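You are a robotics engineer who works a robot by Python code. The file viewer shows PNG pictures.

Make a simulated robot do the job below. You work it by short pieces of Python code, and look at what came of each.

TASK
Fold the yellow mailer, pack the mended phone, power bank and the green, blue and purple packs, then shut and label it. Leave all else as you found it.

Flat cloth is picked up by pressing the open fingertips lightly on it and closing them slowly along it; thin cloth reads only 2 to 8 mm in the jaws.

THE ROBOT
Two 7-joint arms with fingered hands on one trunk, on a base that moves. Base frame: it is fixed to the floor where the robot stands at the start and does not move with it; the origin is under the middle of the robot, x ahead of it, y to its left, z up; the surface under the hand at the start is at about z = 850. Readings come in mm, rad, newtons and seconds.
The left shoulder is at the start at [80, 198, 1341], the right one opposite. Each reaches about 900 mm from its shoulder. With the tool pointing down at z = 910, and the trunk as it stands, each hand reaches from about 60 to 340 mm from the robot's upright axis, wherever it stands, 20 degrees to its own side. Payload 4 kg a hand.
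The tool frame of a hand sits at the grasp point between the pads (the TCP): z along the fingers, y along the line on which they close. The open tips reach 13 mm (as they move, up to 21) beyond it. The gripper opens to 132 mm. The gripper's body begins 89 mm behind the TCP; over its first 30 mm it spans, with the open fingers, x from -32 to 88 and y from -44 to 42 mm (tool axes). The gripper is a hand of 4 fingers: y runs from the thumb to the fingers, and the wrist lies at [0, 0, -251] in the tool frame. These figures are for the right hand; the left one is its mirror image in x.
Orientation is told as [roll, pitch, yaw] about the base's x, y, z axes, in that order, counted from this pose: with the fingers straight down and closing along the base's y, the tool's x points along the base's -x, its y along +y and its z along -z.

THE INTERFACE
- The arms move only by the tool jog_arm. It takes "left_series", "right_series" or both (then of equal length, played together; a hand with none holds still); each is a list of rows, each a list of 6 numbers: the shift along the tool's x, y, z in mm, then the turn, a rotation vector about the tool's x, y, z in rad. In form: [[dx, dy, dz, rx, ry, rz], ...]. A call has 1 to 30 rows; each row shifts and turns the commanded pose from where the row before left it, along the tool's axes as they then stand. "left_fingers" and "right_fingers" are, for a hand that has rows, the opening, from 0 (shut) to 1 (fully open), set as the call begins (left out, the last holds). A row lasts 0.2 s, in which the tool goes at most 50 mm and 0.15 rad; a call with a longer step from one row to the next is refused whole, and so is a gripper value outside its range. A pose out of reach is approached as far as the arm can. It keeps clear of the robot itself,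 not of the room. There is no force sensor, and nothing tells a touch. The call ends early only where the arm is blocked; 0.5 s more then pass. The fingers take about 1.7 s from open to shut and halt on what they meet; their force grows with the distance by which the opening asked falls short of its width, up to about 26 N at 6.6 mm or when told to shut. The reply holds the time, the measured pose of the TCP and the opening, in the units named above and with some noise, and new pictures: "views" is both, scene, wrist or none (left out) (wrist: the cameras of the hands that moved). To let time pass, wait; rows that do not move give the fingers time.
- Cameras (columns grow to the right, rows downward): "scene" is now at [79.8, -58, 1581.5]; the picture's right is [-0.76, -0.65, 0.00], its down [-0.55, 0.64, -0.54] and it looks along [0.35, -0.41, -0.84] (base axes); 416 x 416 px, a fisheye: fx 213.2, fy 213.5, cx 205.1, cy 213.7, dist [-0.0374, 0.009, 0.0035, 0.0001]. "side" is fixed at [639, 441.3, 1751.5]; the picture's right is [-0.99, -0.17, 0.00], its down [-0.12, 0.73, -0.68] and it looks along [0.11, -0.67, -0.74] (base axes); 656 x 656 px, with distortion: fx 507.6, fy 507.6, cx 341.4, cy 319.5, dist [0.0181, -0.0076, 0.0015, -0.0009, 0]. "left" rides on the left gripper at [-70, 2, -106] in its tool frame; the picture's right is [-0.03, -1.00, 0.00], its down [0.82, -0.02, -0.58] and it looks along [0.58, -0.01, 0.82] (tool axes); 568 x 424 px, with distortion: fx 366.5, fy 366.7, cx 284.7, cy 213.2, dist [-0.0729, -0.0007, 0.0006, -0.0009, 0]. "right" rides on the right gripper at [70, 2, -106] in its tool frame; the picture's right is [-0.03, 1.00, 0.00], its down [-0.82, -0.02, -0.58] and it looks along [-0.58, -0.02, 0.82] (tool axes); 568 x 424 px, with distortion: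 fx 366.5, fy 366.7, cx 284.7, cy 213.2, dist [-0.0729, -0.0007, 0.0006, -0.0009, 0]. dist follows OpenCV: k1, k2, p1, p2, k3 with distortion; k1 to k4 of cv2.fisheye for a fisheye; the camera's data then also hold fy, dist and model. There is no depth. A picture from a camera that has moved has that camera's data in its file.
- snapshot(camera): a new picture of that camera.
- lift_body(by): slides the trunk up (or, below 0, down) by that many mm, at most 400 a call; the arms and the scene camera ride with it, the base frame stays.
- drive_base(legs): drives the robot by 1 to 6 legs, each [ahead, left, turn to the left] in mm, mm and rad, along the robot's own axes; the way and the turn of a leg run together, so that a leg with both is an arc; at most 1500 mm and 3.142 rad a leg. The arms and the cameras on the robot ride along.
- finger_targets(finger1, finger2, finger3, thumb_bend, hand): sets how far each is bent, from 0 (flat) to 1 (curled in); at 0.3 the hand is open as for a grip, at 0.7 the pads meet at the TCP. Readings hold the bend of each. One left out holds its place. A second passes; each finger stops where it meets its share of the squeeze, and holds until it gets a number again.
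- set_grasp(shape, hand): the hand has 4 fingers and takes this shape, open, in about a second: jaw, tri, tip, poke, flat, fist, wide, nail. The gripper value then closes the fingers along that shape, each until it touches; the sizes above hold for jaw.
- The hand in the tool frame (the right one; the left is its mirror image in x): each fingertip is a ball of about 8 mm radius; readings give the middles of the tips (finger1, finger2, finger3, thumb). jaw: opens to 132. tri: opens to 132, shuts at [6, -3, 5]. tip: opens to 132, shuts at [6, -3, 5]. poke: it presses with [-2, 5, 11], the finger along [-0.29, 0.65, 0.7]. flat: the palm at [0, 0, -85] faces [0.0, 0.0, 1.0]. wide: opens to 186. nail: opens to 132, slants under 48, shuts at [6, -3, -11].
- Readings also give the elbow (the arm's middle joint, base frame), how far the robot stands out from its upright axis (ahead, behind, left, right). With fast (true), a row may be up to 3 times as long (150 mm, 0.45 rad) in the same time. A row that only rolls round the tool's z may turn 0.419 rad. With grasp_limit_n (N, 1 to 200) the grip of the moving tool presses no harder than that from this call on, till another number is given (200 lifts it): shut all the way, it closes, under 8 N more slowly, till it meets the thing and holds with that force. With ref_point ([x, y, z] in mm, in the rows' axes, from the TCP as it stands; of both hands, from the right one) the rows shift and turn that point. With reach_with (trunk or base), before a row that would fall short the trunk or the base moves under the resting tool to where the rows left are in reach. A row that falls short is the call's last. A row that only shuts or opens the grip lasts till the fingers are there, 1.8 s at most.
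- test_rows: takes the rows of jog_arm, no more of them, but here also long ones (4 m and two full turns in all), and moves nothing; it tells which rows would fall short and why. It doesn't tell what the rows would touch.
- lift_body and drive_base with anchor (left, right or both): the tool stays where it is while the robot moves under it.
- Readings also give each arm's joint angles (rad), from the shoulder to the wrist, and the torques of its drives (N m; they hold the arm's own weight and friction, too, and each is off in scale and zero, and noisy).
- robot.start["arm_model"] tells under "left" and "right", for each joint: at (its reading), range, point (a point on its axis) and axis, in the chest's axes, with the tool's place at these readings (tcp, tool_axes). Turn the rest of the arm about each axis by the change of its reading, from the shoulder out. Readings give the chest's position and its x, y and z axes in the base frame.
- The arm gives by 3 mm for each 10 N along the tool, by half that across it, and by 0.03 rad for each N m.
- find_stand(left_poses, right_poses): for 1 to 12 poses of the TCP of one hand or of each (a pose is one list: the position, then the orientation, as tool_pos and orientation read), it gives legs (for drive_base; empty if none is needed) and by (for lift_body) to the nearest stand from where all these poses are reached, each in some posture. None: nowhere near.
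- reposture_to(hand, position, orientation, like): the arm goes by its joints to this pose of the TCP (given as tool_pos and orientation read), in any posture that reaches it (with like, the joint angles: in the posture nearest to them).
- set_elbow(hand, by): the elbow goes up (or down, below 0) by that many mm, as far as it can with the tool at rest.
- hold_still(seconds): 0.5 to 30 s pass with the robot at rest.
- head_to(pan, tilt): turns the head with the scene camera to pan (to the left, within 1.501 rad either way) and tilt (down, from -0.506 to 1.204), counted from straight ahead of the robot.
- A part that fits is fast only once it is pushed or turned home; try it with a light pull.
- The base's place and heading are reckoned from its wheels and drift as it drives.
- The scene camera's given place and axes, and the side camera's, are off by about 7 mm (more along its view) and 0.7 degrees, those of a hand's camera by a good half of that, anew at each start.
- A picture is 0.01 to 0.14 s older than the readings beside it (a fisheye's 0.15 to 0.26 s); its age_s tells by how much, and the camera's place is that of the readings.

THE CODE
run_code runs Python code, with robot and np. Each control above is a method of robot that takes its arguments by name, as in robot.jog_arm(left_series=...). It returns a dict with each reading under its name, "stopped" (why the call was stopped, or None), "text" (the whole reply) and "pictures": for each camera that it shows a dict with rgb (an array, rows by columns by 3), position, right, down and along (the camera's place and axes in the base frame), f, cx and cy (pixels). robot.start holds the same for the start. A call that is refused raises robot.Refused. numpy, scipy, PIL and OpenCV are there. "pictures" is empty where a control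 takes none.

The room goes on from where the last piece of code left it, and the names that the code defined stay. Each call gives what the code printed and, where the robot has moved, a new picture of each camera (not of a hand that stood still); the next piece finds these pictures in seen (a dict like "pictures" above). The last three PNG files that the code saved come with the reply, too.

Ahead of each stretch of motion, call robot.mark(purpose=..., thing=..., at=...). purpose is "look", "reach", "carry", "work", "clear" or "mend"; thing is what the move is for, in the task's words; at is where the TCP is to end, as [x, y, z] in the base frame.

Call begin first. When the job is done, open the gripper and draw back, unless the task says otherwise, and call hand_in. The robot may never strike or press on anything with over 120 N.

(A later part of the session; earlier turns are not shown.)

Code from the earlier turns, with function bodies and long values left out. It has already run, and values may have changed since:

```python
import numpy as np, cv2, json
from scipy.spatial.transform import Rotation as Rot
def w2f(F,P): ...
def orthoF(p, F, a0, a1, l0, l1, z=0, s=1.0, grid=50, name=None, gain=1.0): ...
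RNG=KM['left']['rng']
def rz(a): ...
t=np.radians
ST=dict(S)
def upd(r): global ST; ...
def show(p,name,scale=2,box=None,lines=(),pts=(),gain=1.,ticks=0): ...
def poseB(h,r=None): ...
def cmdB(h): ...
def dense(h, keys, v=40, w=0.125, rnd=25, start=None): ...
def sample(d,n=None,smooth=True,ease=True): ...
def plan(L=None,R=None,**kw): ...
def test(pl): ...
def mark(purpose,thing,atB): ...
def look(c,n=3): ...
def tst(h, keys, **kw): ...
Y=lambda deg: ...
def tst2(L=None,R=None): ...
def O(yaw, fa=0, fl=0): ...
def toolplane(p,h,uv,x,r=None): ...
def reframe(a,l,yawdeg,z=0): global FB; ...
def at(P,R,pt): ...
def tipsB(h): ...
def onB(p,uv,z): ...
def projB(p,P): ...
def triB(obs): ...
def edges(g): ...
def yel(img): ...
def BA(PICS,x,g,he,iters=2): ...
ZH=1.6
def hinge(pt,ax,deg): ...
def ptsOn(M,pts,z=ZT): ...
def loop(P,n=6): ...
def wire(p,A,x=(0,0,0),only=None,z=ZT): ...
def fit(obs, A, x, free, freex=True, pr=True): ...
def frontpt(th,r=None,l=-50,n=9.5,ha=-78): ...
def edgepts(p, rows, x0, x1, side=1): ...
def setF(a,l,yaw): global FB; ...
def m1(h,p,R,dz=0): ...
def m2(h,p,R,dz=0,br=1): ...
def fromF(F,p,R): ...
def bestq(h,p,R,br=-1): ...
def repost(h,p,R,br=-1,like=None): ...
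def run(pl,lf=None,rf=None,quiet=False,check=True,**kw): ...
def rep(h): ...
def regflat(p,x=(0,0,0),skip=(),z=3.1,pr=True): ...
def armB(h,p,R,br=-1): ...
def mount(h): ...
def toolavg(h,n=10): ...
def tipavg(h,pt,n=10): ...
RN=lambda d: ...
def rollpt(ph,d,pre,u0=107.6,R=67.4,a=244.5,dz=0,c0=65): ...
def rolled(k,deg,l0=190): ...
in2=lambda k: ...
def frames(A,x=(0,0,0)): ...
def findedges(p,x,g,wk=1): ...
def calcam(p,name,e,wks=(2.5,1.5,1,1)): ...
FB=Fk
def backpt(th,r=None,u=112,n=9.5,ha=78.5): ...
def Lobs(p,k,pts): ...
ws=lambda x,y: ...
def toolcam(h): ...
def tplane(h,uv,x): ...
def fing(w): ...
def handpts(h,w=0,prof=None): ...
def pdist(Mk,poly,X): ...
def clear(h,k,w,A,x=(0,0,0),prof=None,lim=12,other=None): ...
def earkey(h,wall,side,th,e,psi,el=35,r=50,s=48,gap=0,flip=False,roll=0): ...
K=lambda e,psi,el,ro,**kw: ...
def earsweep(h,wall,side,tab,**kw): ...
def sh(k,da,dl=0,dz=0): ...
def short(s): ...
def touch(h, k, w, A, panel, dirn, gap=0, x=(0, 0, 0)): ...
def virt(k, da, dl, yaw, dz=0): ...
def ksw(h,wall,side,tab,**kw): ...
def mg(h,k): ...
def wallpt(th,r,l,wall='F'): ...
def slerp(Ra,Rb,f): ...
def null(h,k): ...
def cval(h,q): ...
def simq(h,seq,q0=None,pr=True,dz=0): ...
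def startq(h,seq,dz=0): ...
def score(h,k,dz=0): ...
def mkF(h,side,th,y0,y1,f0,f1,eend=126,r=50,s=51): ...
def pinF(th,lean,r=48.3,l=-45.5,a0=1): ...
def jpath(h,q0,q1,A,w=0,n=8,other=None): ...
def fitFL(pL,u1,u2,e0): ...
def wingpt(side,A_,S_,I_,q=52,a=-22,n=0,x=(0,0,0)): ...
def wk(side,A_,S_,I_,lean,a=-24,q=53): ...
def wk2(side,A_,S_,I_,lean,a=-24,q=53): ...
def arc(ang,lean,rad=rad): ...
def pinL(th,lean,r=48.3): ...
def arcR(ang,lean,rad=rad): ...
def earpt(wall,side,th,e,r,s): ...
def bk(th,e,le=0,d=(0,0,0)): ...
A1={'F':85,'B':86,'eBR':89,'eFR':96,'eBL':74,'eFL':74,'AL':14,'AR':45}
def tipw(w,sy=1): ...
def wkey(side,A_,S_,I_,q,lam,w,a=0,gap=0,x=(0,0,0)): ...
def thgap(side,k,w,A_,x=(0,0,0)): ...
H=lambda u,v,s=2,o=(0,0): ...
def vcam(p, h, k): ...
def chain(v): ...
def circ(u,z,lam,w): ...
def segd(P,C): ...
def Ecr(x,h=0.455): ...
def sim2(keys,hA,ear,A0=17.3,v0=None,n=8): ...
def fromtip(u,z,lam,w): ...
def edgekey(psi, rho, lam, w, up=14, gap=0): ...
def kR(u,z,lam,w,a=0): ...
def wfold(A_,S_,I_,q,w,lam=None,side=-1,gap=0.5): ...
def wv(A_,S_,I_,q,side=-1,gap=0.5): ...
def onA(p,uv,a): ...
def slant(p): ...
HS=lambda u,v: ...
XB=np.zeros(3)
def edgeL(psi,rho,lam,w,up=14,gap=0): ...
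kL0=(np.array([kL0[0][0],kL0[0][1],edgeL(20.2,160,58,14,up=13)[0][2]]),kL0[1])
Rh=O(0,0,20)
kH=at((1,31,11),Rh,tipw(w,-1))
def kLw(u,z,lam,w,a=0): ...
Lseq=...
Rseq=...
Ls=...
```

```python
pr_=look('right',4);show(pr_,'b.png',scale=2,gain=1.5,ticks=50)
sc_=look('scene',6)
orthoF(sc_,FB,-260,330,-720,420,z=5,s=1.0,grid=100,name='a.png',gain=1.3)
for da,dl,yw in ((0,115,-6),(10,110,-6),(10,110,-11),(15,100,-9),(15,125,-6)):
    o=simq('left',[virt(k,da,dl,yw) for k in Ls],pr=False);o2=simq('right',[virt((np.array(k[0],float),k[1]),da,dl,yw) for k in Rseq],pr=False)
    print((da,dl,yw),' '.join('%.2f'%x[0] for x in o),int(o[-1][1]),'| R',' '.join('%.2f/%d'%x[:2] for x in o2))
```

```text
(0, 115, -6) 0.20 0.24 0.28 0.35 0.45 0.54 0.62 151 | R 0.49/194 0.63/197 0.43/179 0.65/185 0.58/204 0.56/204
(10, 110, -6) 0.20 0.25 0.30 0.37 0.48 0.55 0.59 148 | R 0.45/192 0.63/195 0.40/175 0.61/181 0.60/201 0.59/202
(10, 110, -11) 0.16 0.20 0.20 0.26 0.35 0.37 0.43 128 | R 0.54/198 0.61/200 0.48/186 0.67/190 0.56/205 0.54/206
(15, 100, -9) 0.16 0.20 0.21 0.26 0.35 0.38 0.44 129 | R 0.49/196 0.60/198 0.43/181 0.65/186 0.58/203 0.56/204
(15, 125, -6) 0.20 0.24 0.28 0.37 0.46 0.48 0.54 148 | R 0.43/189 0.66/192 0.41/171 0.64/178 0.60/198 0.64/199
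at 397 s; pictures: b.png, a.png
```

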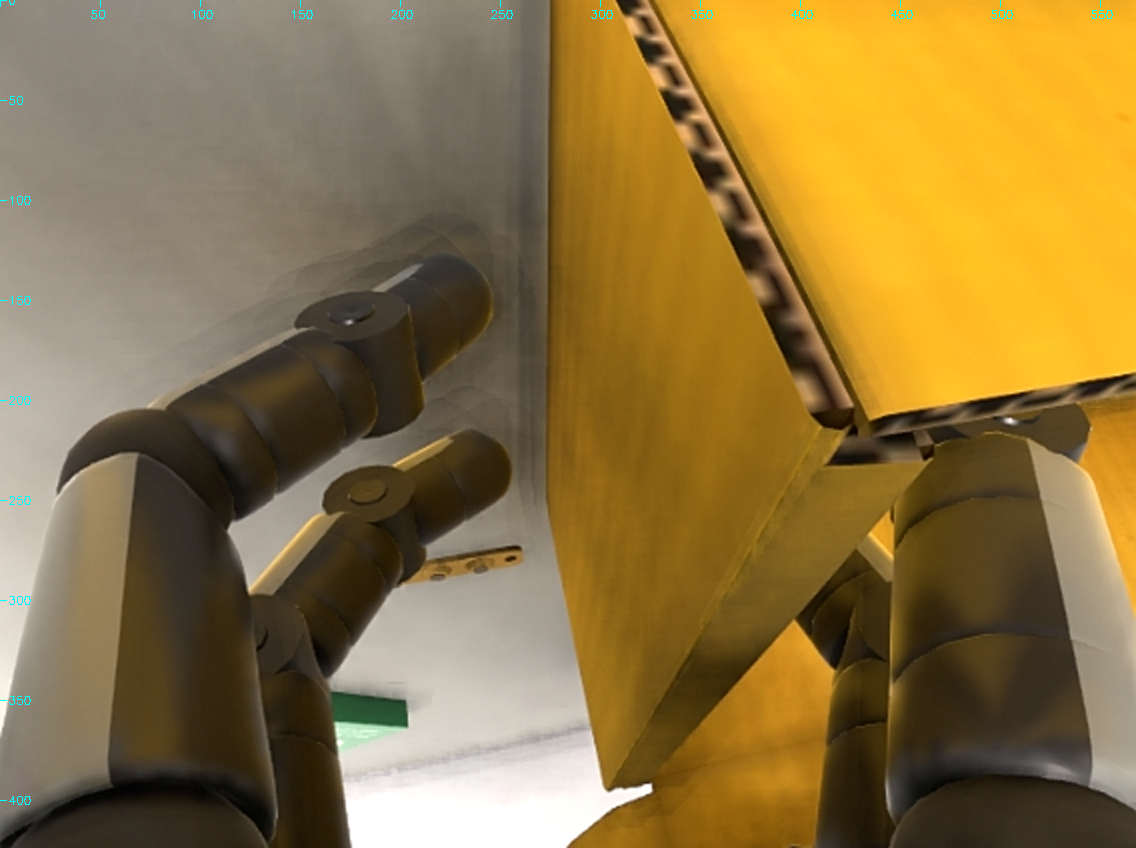

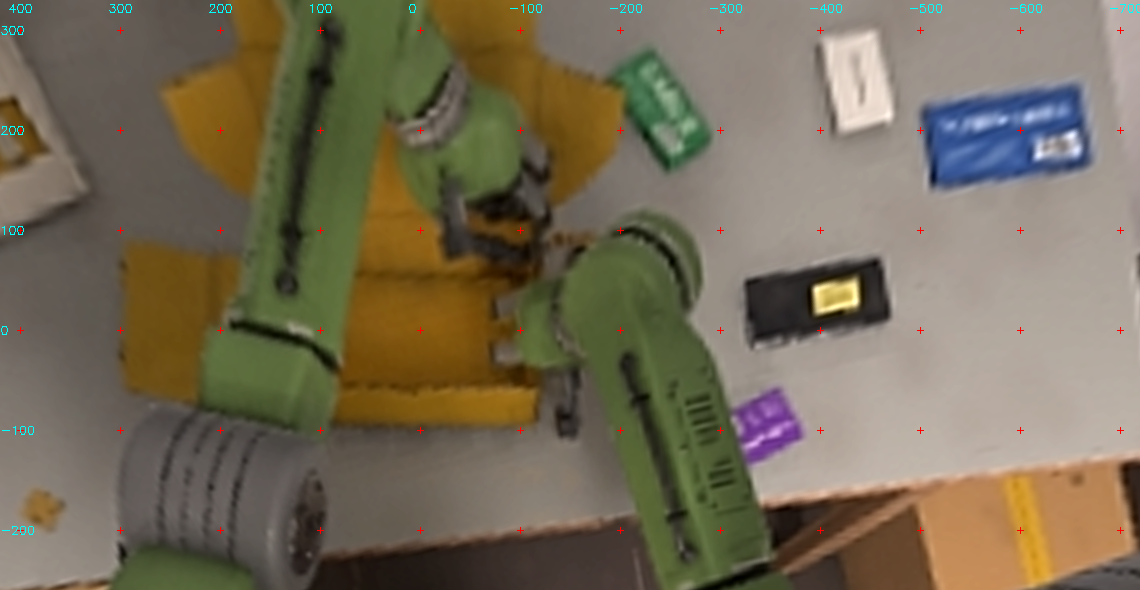

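```python
kr=cmdB('right');kg=(np.array([kr[0][0],-119.0,kr[0][2]+0.5]),kr[1])
mark('reach','right side wall of the mailer',kg[0])
p1=plan(L=[((10,-55,128),O(180,4,-27)),((-10,10,138),O(180,3,-30))],v=22);n=len(p1['left'])
p1['right']=[kg]*n;print(n)
r=run(p1,lf=14/132,rf=0,grasp_limit_n=14)
print(tipsB('right').round(1))
def moved(k,da,dl,yw): Q=rz(t(yw));return (Q@k[0]+[da,dl,0],Q@k[1])
kd=moved(kg,-12,-66,6)
mark('carry','mailer',kd[0])
p1=plan(R=[kd],L=[moved((np.array([3,215,130.]),O(180,0,-44)),-12,-66,6)],v=16)
r=run(p1)
reframe(-12,-66,6)
sd=look('side',8);show(sd,'a.png',scale=5,box=(300,220,520,420),lines=wire(sd,A1,(0,0,0),z=ZH),gain=1.7,ticks=20)
pl_=look('left');show(pl_,'c.png',scale=2,lines=wire(pl_,A1,(0,0,0),z=ZH,only=['IL','SL','AL','eFL','eBL','B','base']),gain=1.4,ticks=50)
```

```text
8
left at [-12.7   9.  137. ] err [-2.7 -1.  -1. ] rot [ 0.005  0.001 -0.004] w 14.3 q [-0.06 -0.29  1.36  0.72  1.28 -2.16 -0.76] chest 1385.3
right at [  -5.9 -121.5   26.7] err [-1.2 -2.5 -0.2] rot [-0.008 -0.001 -0.006] w 8.3 q [-0.23 -0.56  1.01  1.23  0.5  -1.5  -0.82] chest 1385.3
[[ -21.2 -109.7   17.1]
 [  11.4 -109.6   32.5]
 [  12.8 -128.8   28.2]
 [ -20.6 -130.1   14.8]]
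left at [-33.3 145.9 129.7] err [-1.8 -2.2 -0.3] rot [ 0.002 -0.002 -0.003] w 14.3 q [ 0.37 -0.18  1.32  0.49  1.63 -2.38 -0.92] chest 1385.3
right at [  -4.7 -184.7   27.5] err [-0.5  0.1  0.6] rot [-0.008  0.002  0.   ] w 8.4 q [ 0.   -0.6   1.01  1.27  0.66 -1.56 -1.14] chest 1385.3
at 403 s; pictures: scene, right, left, side, a.png, c.png
```

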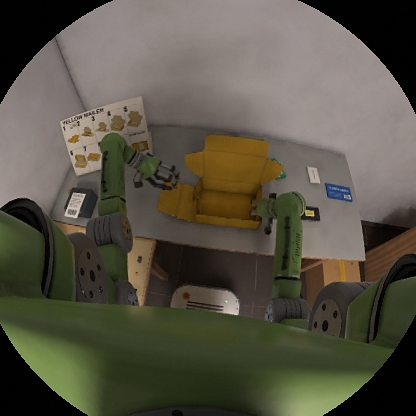

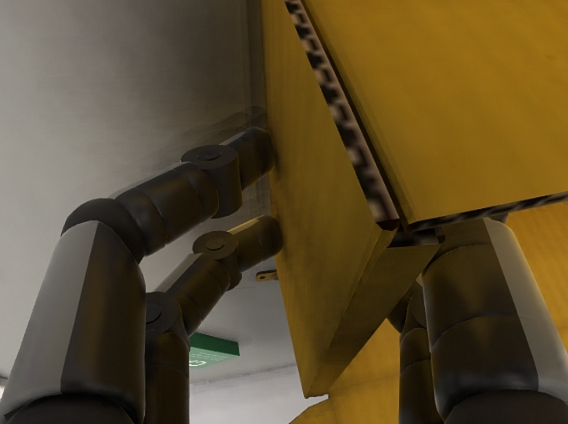

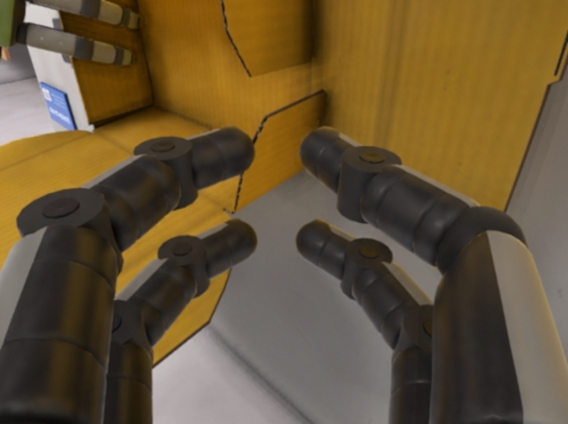

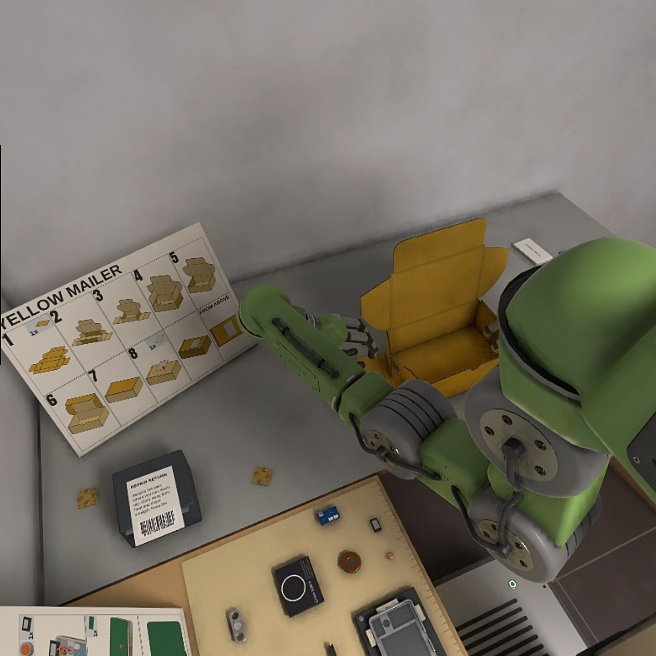

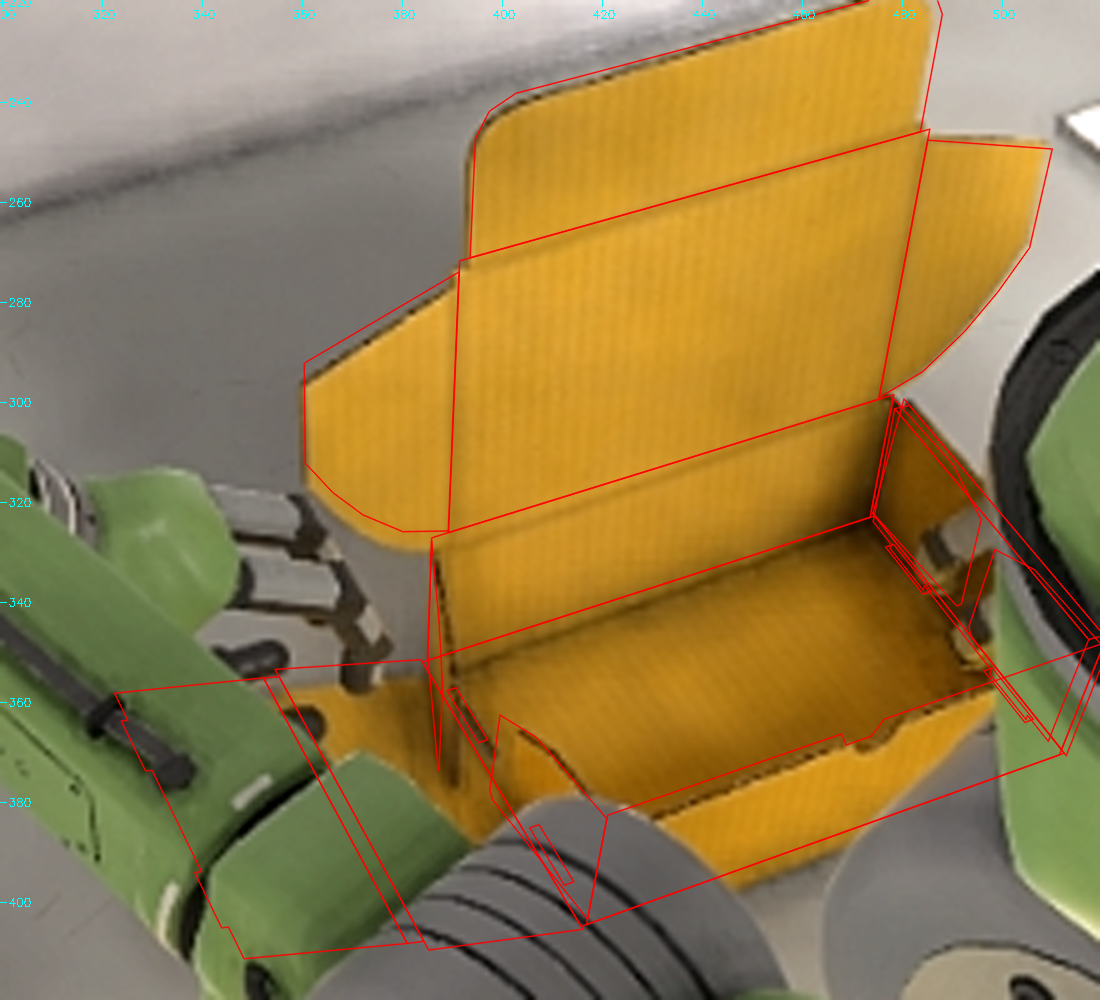

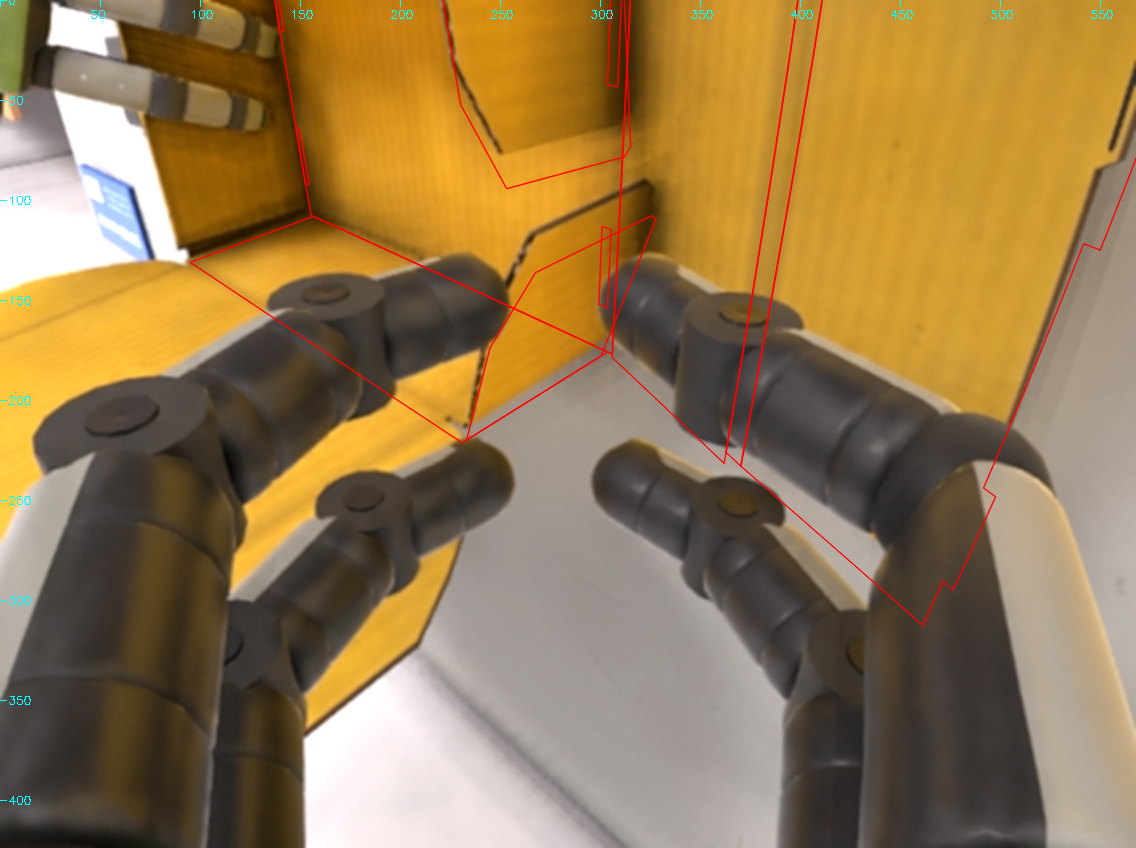

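```python
HS=lambda u,v:H(u,v,5,(300,220))
obs=[(pl_,'IL',(-27,279.4),H(1097,170)),(pl_,'IL',((-27,279.4),(27,279.4)),H(1012,420)),(pl_,'eBL',(84,189.7),H(645,183)),(pl_,'eBL',(136.5,189.7),H(533,236)),(pl_,'eFL',(-136.5,189.7),H(502,152)),(pl_,'B',(153,117),H(468,428)),(pl_,'base',(76.5,-113),H(307,213)),(pl_,'B',(153,-113),H(183,255)),(pl_,'base',(76.5,119),H(609,343)),
(sd,'dL',(271,176.4),HS(303,385)),(sd,'dR',(271,-176.4),HS(1050,143)),(sd,'B',(153,117),HS(436,550)),(sd,'B',(153,-117),HS(890,396)),(sd,'F',((-153.3,117),(-153.3,20)),HS(660,815)),(sd,'base',((76.5,117),(76.5,0)),HS(470,667))]
Ar,xr=fit(obs,A1,(-5,0,2),['AL','eFL','eBL','F','B'])
show(pl_,'c.png',scale=2,lines=wire(pl_,Ar,xr,z=ZH,only=['IL','SL','AL','eFL','eBL','B','base']),gain=1.4,ticks=50)
```

```text
x [-5.5 -0.2  1.4] {'AL': 20.3, 'eFL': 80.1, 'eBL': 68.8, 'F': 88.2, 'B': 84.8} res [ 0.8  1.  -1.1  1.2  0.4 -2.2  1.  -0.   0.2 -2.5 -2.9  3.9  0.6  4.6
  1.6  1.9 -3.   1.3 -0.8 -0.   1.8  0.2  0.7  0.8  0.9 -0.5  1.4]
at 403 s; pictures: c.png
```

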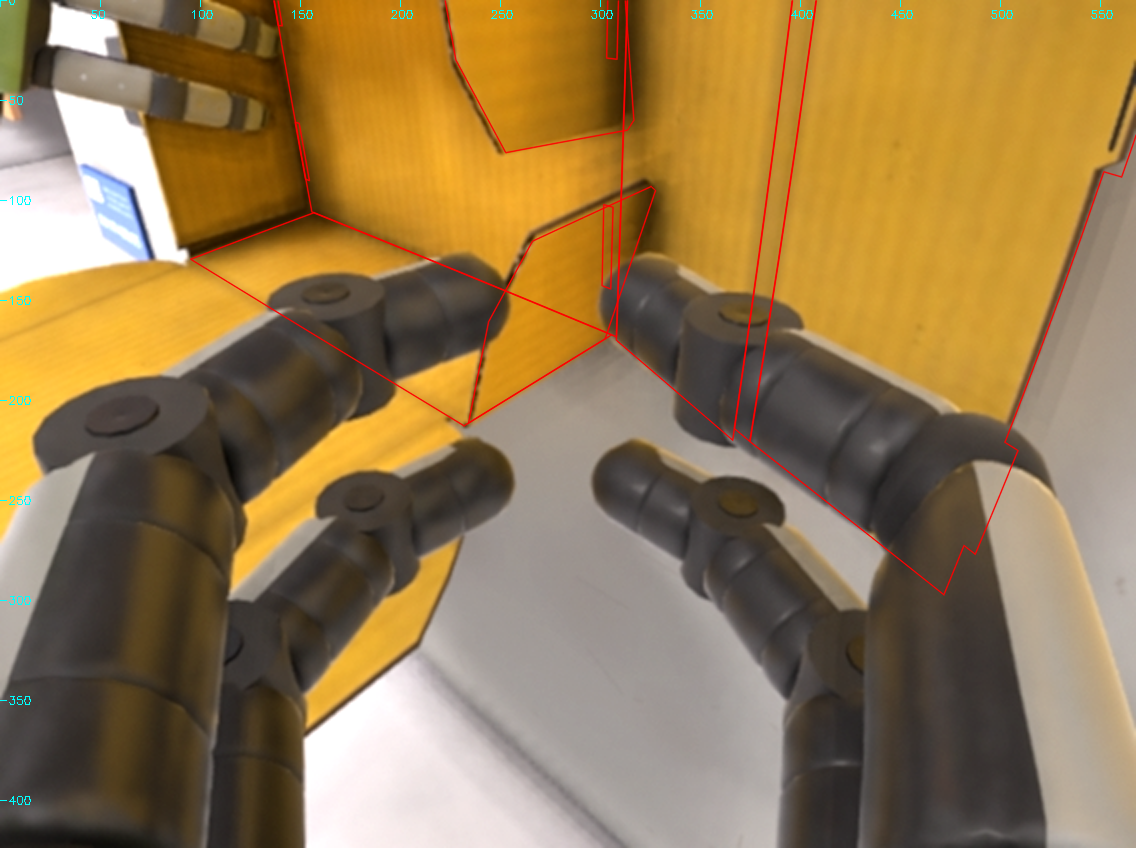

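```python
reframe(-5.5,-0.2,1.5);A1.update(Ar)
def edgeL(psi,rho,lam,w,up=14,gap=0):
    g=fing(w);d=(g[1]-g[0])/np.linalg.norm(g[1]-g[0]);n=np.array([-d[1],d[0]]);c=g[0]+up*d+(9.6+gap)*n
    E=np.array([XB[0]+2,XB[1]+119.5+rho*np.cos(t(psi)),ZH+rho*np.sin(t(psi))-1.0])
    return at(E,O(180,0,-lam),(0,c[0],c[1]))
kE=edgeL(20.3,160,58,14,up=11.5);kL0=(kE[0]+[0,17,0.5],kE[1]);print(kE[0])
seqL=[((2,292,108),O(180,0,-53)),(kL0[0]+[0,10,25],kL0[1],20),kL0+(12,)]
w=125;kH=at((1,31,11),Rh,tipw(w,-1));kr=cmdB('right')
seqR=[(kr[0]+[0,0,25],kr[1],14),((-4,-112,112),O(0,10,12),28),((0,-20,135),O(0,2,16)),(kH[0]+[0,3,85],Rh),(kH[0]+[0,3,20],Rh,22),(kH[0]+[0,3,-4],Rh,8)]
p1=plan(L=seqL,R=seqR,v=40)
simq('left',p1['left']);simq('right',p1['right']);print(clear('left',kL0,14,A1),clear('right',p1['right'][-1],w,A1))
mark('reach','left ears and base of the mailer',kH[0])
r=run(p1,rf=w/132,grasp_limit_n=200)
print(tipsB('right').round(1),tipsB('left').round(1))
pl_=look('left');show(pl_,'c.png',scale=2,lines=wire(pl_,A1,XB,z=ZH,only=['IL','SL','AL','eFL','eBL','B','base']),gain=1.4,ticks=50)
pr_=look('right');show(pr_,'b.png',scale=2,lines=wire(pr_,A1,XB,z=ZH,only=['IL','SL','AL','eFL','eBL','B','base']),gain=1.6,ticks=50)
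```

```text
[  2.         285.89061392  31.6415051 ]
left margin 0.35 0.37 0.37 0.33 0.30 0.27 0.26 0.27 0.25 0.23 0.24 0.26 0.27 0.28 0.28 0.30 0.30 
   body 173 176 183 192 202 211 218 227 235 243 251 254 256 257 257 257 257 
   end [ 0.63  0.37  0.52  0.34  1.69 -2.35 -1.33]
right margin 0.56 0.54 0.53 0.41 0.31 0.25 0.25 0.29 0.35 0.40 0.43 0.49 0.55 0.58 0.61 0.62 0.63 
   body 133 132 132 135 141 151 164 174 184 189 189 189 190 191 191 192 192 
   end [-0.42 -0.1   1.03  0.68  0.87 -1.78 -0.64]
table:th.1 6.4 base:f3.0 -3.9, table:f3.0 -1.0, eBL:f2.1 3.6
Traceback (most recent call last):
  File "code242", line 13, in <module>
    r=run(p1,rf=w/132,grasp_limit_n=200)
  File "code39", line 11, in run
    r=upd(robot.jog_arm(**a,**kw));LOG.append({k:v for k,v in r.items() if k!='pictures'})
          ~~~~~~~~~~~~~^^^^^^^^^^
Refused: row 9 steps farther than a row can; nothing moved
at 403 s; pictures: scene, side
```

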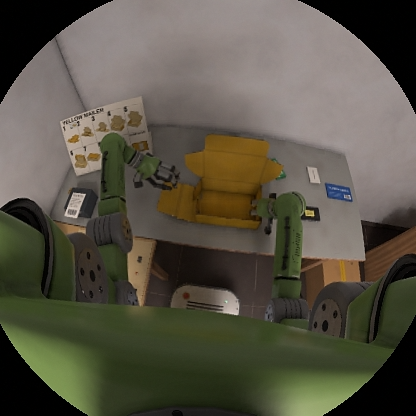

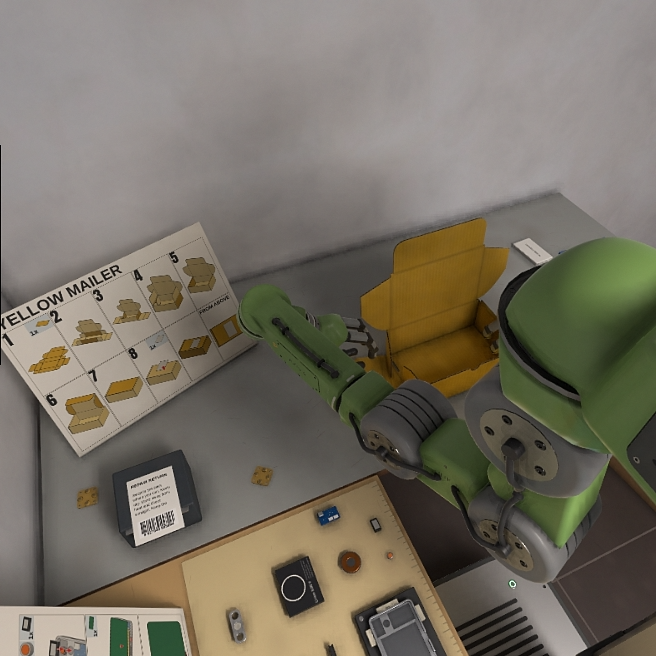

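```python
def plan(L=None,R=None,**kw):
    sm=kw.pop('smooth',True);es=kw.pop('ease',True)
    ds={h:dense(h,k,**kw) for h,k in (('left',L),('right',R)) if k is not None}
    n=max(len(sample(d,None,sm,es)) for d in ds.values())
    while True:
        o={h:sample(d,n,sm,es) for h,d in ds.items()};ok=True
        for h in o:
            s=[kw.get('start') or cmdB(h)]+o[h]
            for a_,b_ in zip(s[:-1],s[1:]):
                if np.linalg.norm(a_[0]-b_[0])>48 or Rot.from_matrix(a_[1].T@b_[1]).magnitude()>0.146: ok=False
        if ok: return o
        n+=1
p1=plan(L=seqL,R=seqR,v=40)
r=run(p1,rf=w/132,grasp_limit_n=200)
print(tipsB('right').round(1),tipsB('left').round(1))
pl_=look('left');show(pl_,'c.png',scale=2,lines=wire(pl_,A1,XB,z=ZH,only=['IL','SL','AL','eFL','eBL','B','base']),gain=1.4,ticks=50)
pr_=look('right');show(pr_,'b.png',scale=2,lines=wire(pr_,A1,XB,z=ZH,only=['IL','SL','AL','eFL','eBL','B','base']),gain=1.6,ticks=50)
```

```text
left at [3.000e-01 3.046e+02 3.280e+01] err [-1.7  1.7  0.7] rot [-0.001  0.    -0.003] w 14.3 q [ 0.63  0.36  0.55  0.33  1.69 -2.35 -1.33] chest 1384.8
right at [-0.1 98.1 38.3] err [-1.1 -0.5  2.5] rot [-0.019 -0.004 -0.005] w 124.7 q [-0.42 -0.11  1.04  0.69  0.86 -1.8  -0.61] chest 1384.8
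[[-17.2 166.1  56.2]
 [ 17.9 167.4  56.7]
 [ 18.1  33.1  11.9]
 [-19.2  32.7  10.8]] [[-18.3 292.8  42.9]
 [ 18.2 292.2  42.7]
 [ 17.7 307.6  17.3]
 [-19.  308.4  16.7]]
at 407 s; pictures: scene, right, left, side, c.png, b.png
```

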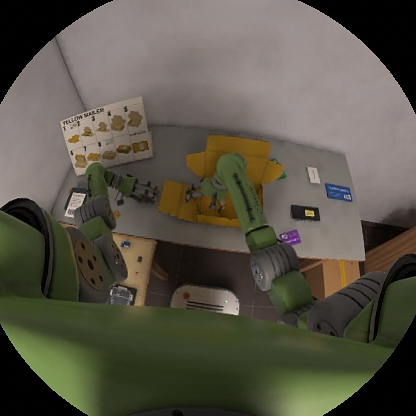

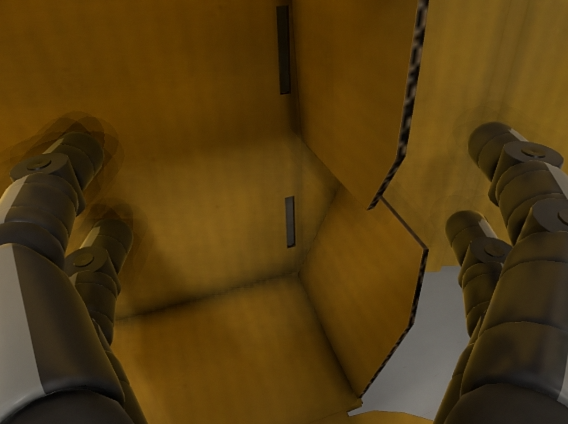

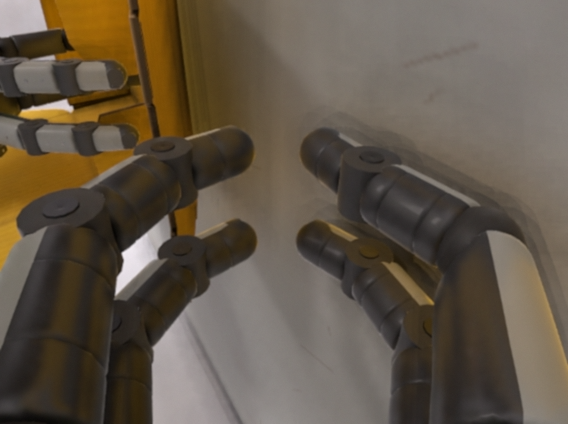

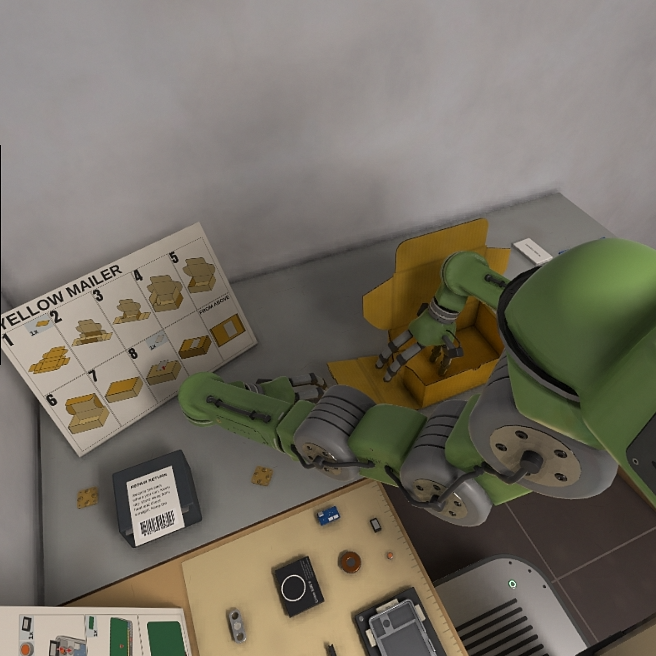

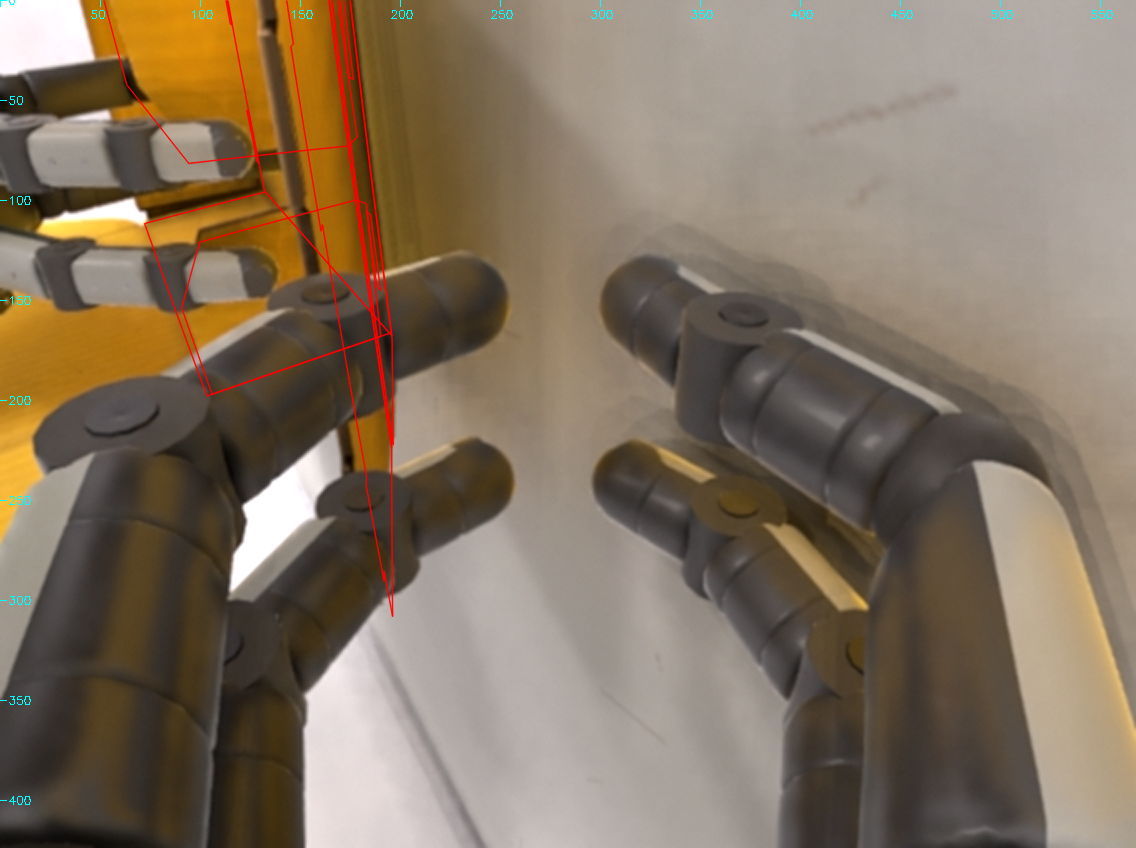

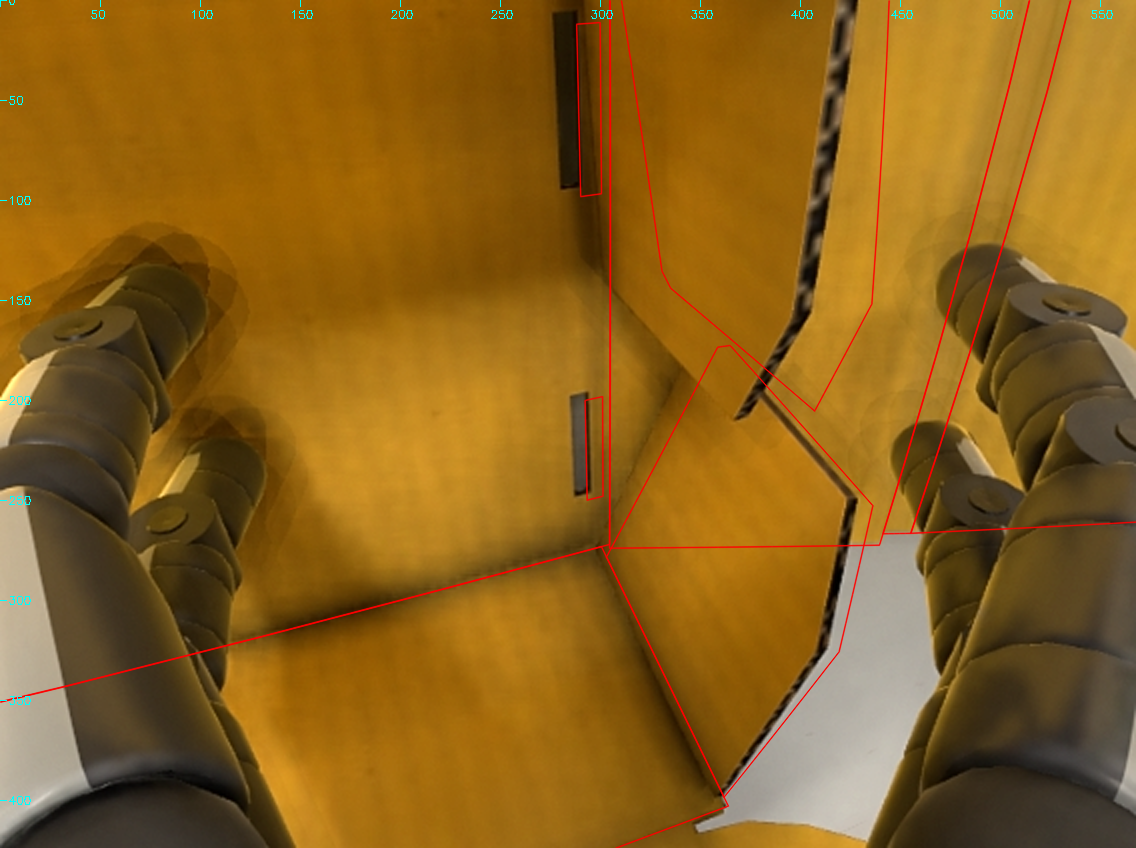

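```python
mark('work','left ears of the mailer',poseB('right')[0])
r=upd(robot.finger_targets(finger1=0.62,finger2=0.62,hand='right'))
rep('right');print(tipsB('right').round(1),r['right_bend'])
A1.update(eFL=93,eBL=93,AL=22)
pl_=look('left');show(pl_,'c.png',scale=2,lines=wire(pl_,A1,XB,z=ZH,only=['IL','SL','AL','eFL','eBL','B','base']),gain=1.4,ticks=50)
pr_=look('right');show(pr_,'b.png',scale=2,lines=wire(pr_,A1,(0,-3,0),z=ZH,only=['IL','SL','AL','eFL','eBL','B','base']),gain=1.6,ticks=50)
```

```text
right at [-0.2 98.5 37.9] err [-1.2 -0.1  2.1] rot [-0.021 -0.008 -0.007] w 79.3 q [-0.43 -0.12  1.04  0.7   0.86 -1.79 -0.61] chest 1384.7
[[-18.4 123.6  40.1]
 [ 18.1 122.4  39.9]
 [ 17.1  33.2  10.4]
 [-19.3  33.1  10.5]] [0.6, 0.6, 0.32, 0.35]
at 408 s; pictures: scene, right, side, c.png, b.png
```

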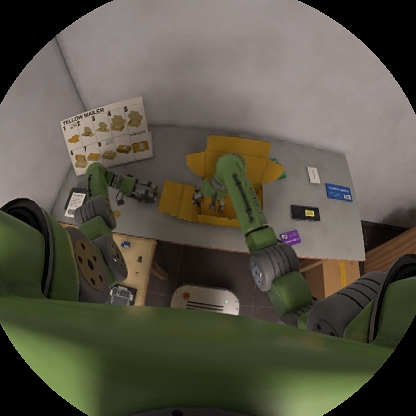

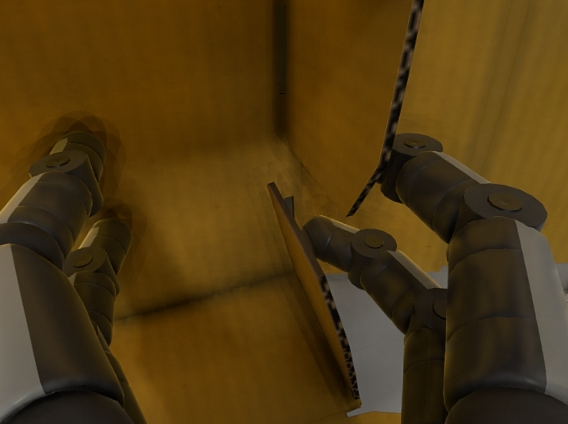

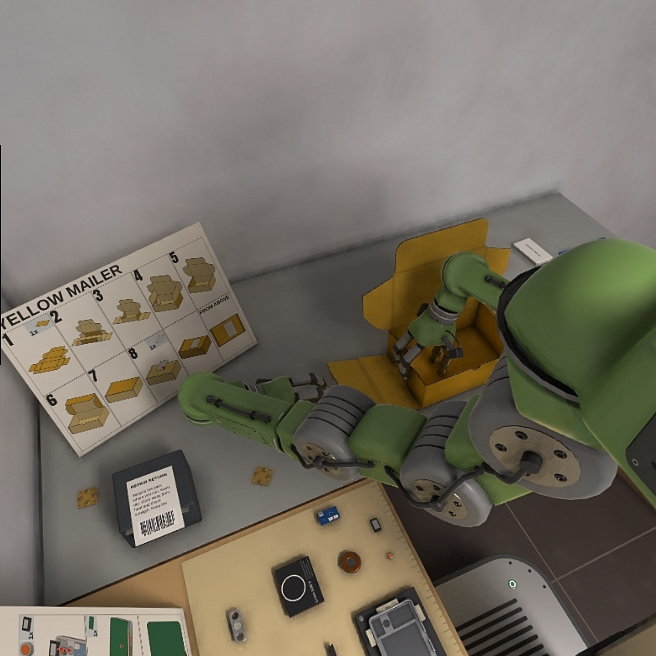

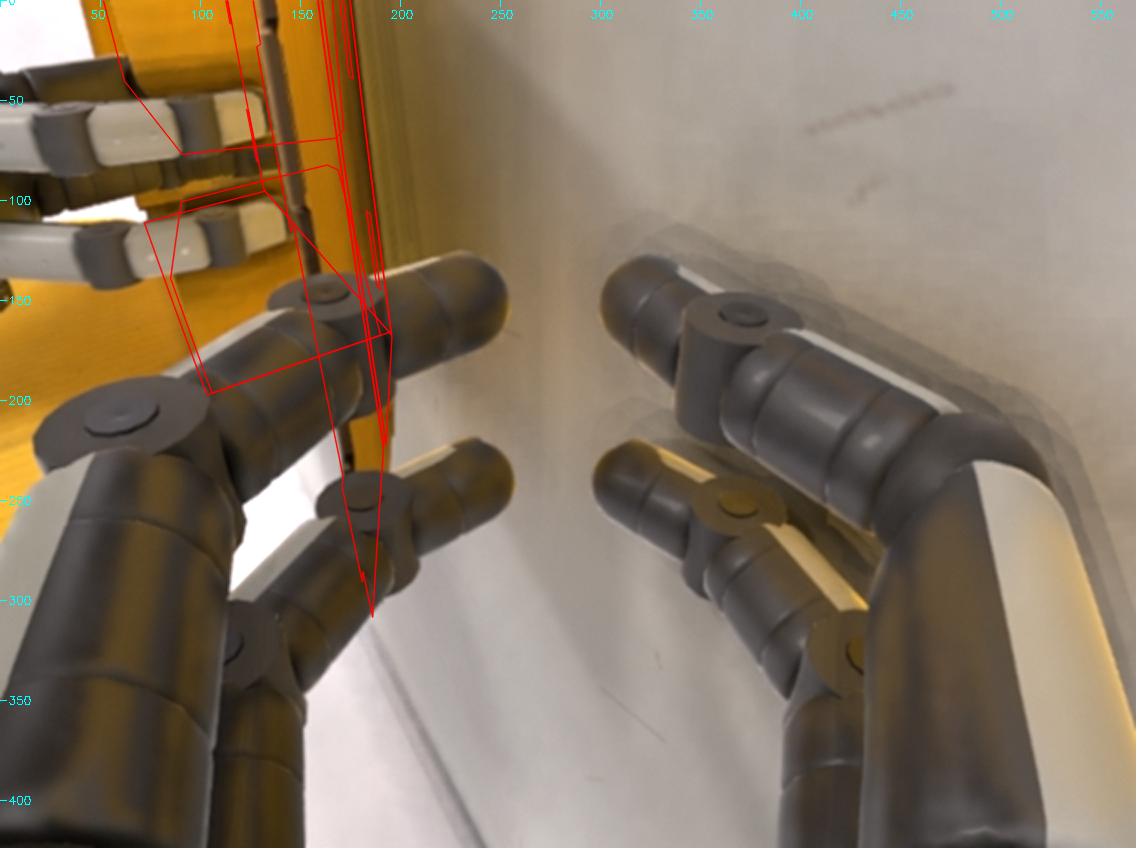

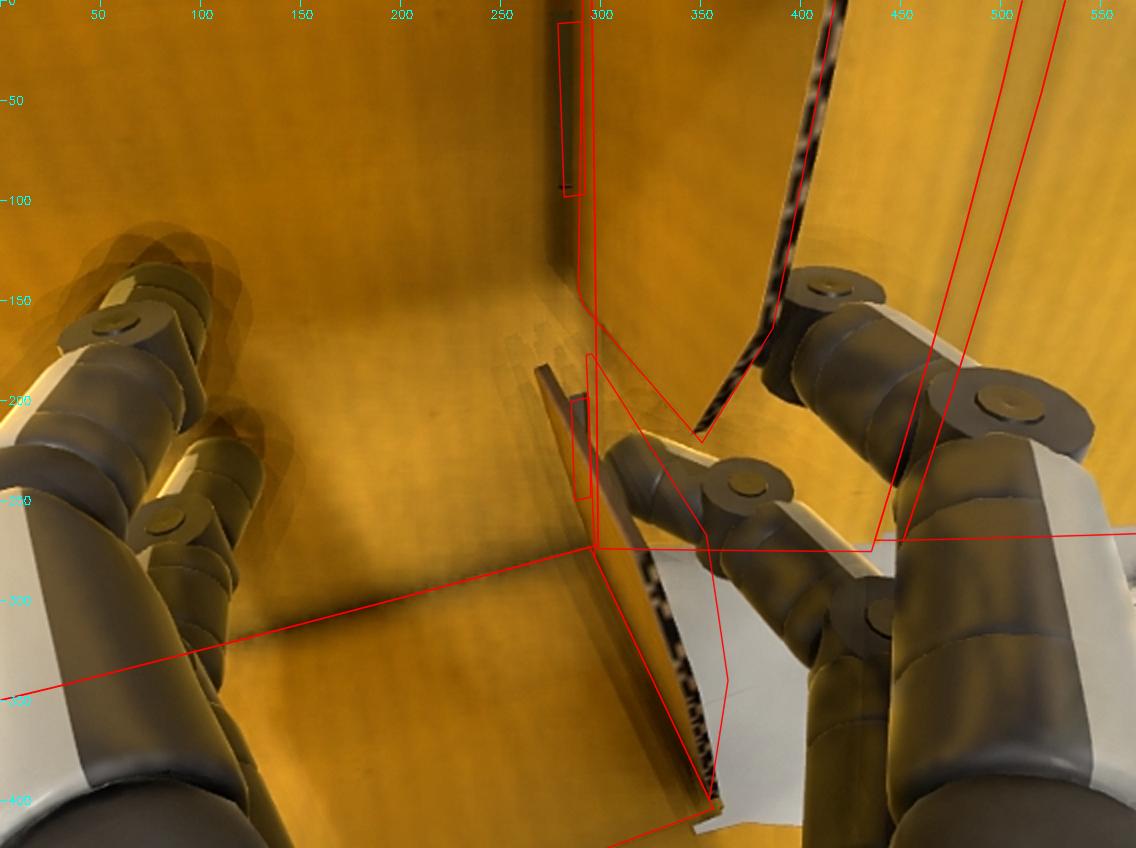

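```python
import inspect
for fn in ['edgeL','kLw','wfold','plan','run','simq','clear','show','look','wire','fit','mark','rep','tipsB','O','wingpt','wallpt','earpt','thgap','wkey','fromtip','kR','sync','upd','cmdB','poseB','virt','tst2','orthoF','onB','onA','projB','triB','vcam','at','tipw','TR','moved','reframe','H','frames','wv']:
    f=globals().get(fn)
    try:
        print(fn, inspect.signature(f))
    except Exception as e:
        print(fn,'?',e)
print(A1)
print(XB)
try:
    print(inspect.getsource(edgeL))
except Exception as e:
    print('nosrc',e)
rep()
```

```text
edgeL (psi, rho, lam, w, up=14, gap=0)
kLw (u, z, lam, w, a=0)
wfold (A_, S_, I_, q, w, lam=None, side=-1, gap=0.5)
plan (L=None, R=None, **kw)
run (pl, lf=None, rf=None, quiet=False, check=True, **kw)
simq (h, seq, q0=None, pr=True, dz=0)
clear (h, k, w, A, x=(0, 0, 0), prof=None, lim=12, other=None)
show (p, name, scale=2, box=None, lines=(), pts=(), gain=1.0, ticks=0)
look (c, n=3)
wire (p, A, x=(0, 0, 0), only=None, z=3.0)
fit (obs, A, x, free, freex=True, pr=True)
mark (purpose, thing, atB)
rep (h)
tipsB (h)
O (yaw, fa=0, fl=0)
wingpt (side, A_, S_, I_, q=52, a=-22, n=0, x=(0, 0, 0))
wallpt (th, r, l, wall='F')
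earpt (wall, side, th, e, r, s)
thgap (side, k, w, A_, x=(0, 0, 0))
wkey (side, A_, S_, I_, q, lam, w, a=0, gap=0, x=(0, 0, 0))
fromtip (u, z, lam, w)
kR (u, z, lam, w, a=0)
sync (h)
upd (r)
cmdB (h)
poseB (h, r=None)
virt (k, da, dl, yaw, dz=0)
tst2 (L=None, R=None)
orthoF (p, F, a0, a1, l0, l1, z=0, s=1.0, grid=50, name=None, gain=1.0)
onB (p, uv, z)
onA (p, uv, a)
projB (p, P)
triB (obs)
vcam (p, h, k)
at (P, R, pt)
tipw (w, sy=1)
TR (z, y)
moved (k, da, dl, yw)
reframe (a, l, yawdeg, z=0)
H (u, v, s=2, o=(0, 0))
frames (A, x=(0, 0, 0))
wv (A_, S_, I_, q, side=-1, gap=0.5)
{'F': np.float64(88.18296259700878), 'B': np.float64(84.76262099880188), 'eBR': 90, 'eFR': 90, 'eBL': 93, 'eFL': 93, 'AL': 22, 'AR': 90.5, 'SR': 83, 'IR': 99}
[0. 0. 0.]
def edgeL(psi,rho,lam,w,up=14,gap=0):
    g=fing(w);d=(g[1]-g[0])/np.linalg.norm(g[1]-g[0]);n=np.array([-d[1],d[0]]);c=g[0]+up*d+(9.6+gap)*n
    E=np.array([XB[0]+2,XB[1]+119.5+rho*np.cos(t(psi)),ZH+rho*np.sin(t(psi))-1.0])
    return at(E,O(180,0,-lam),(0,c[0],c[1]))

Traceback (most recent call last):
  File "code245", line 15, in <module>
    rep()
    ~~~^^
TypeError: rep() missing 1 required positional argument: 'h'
at 408 s; pictures: none, as the robot has not moved
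```

```python
rep('left');rep('right')
ps=look('side');pc=look('scene');pl_=look('left');pr_=look('right')
show(ps,'s.png',2)
show(pl_,'l.png',2)
show(pr_,'r.png',2)
```

```text
left at [  0.4 305.   33.1] err [-1.6  2.1  1. ] rot [-0.001  0.    -0.002] w 14.3 q [ 0.63  0.36  0.55  0.33  1.69 -2.35 -1.33] chest 1384.7
right at [-0.2 98.5 37.9] err [-1.2 -0.1  2.1] rot [-0.021 -0.008 -0.007] w 79.3 q [-0.43 -0.12  1.04  0.7   0.86 -1.79 -0.61] chest 1384.7
at 408 s; pictures: s.png, l.png, r.png
```

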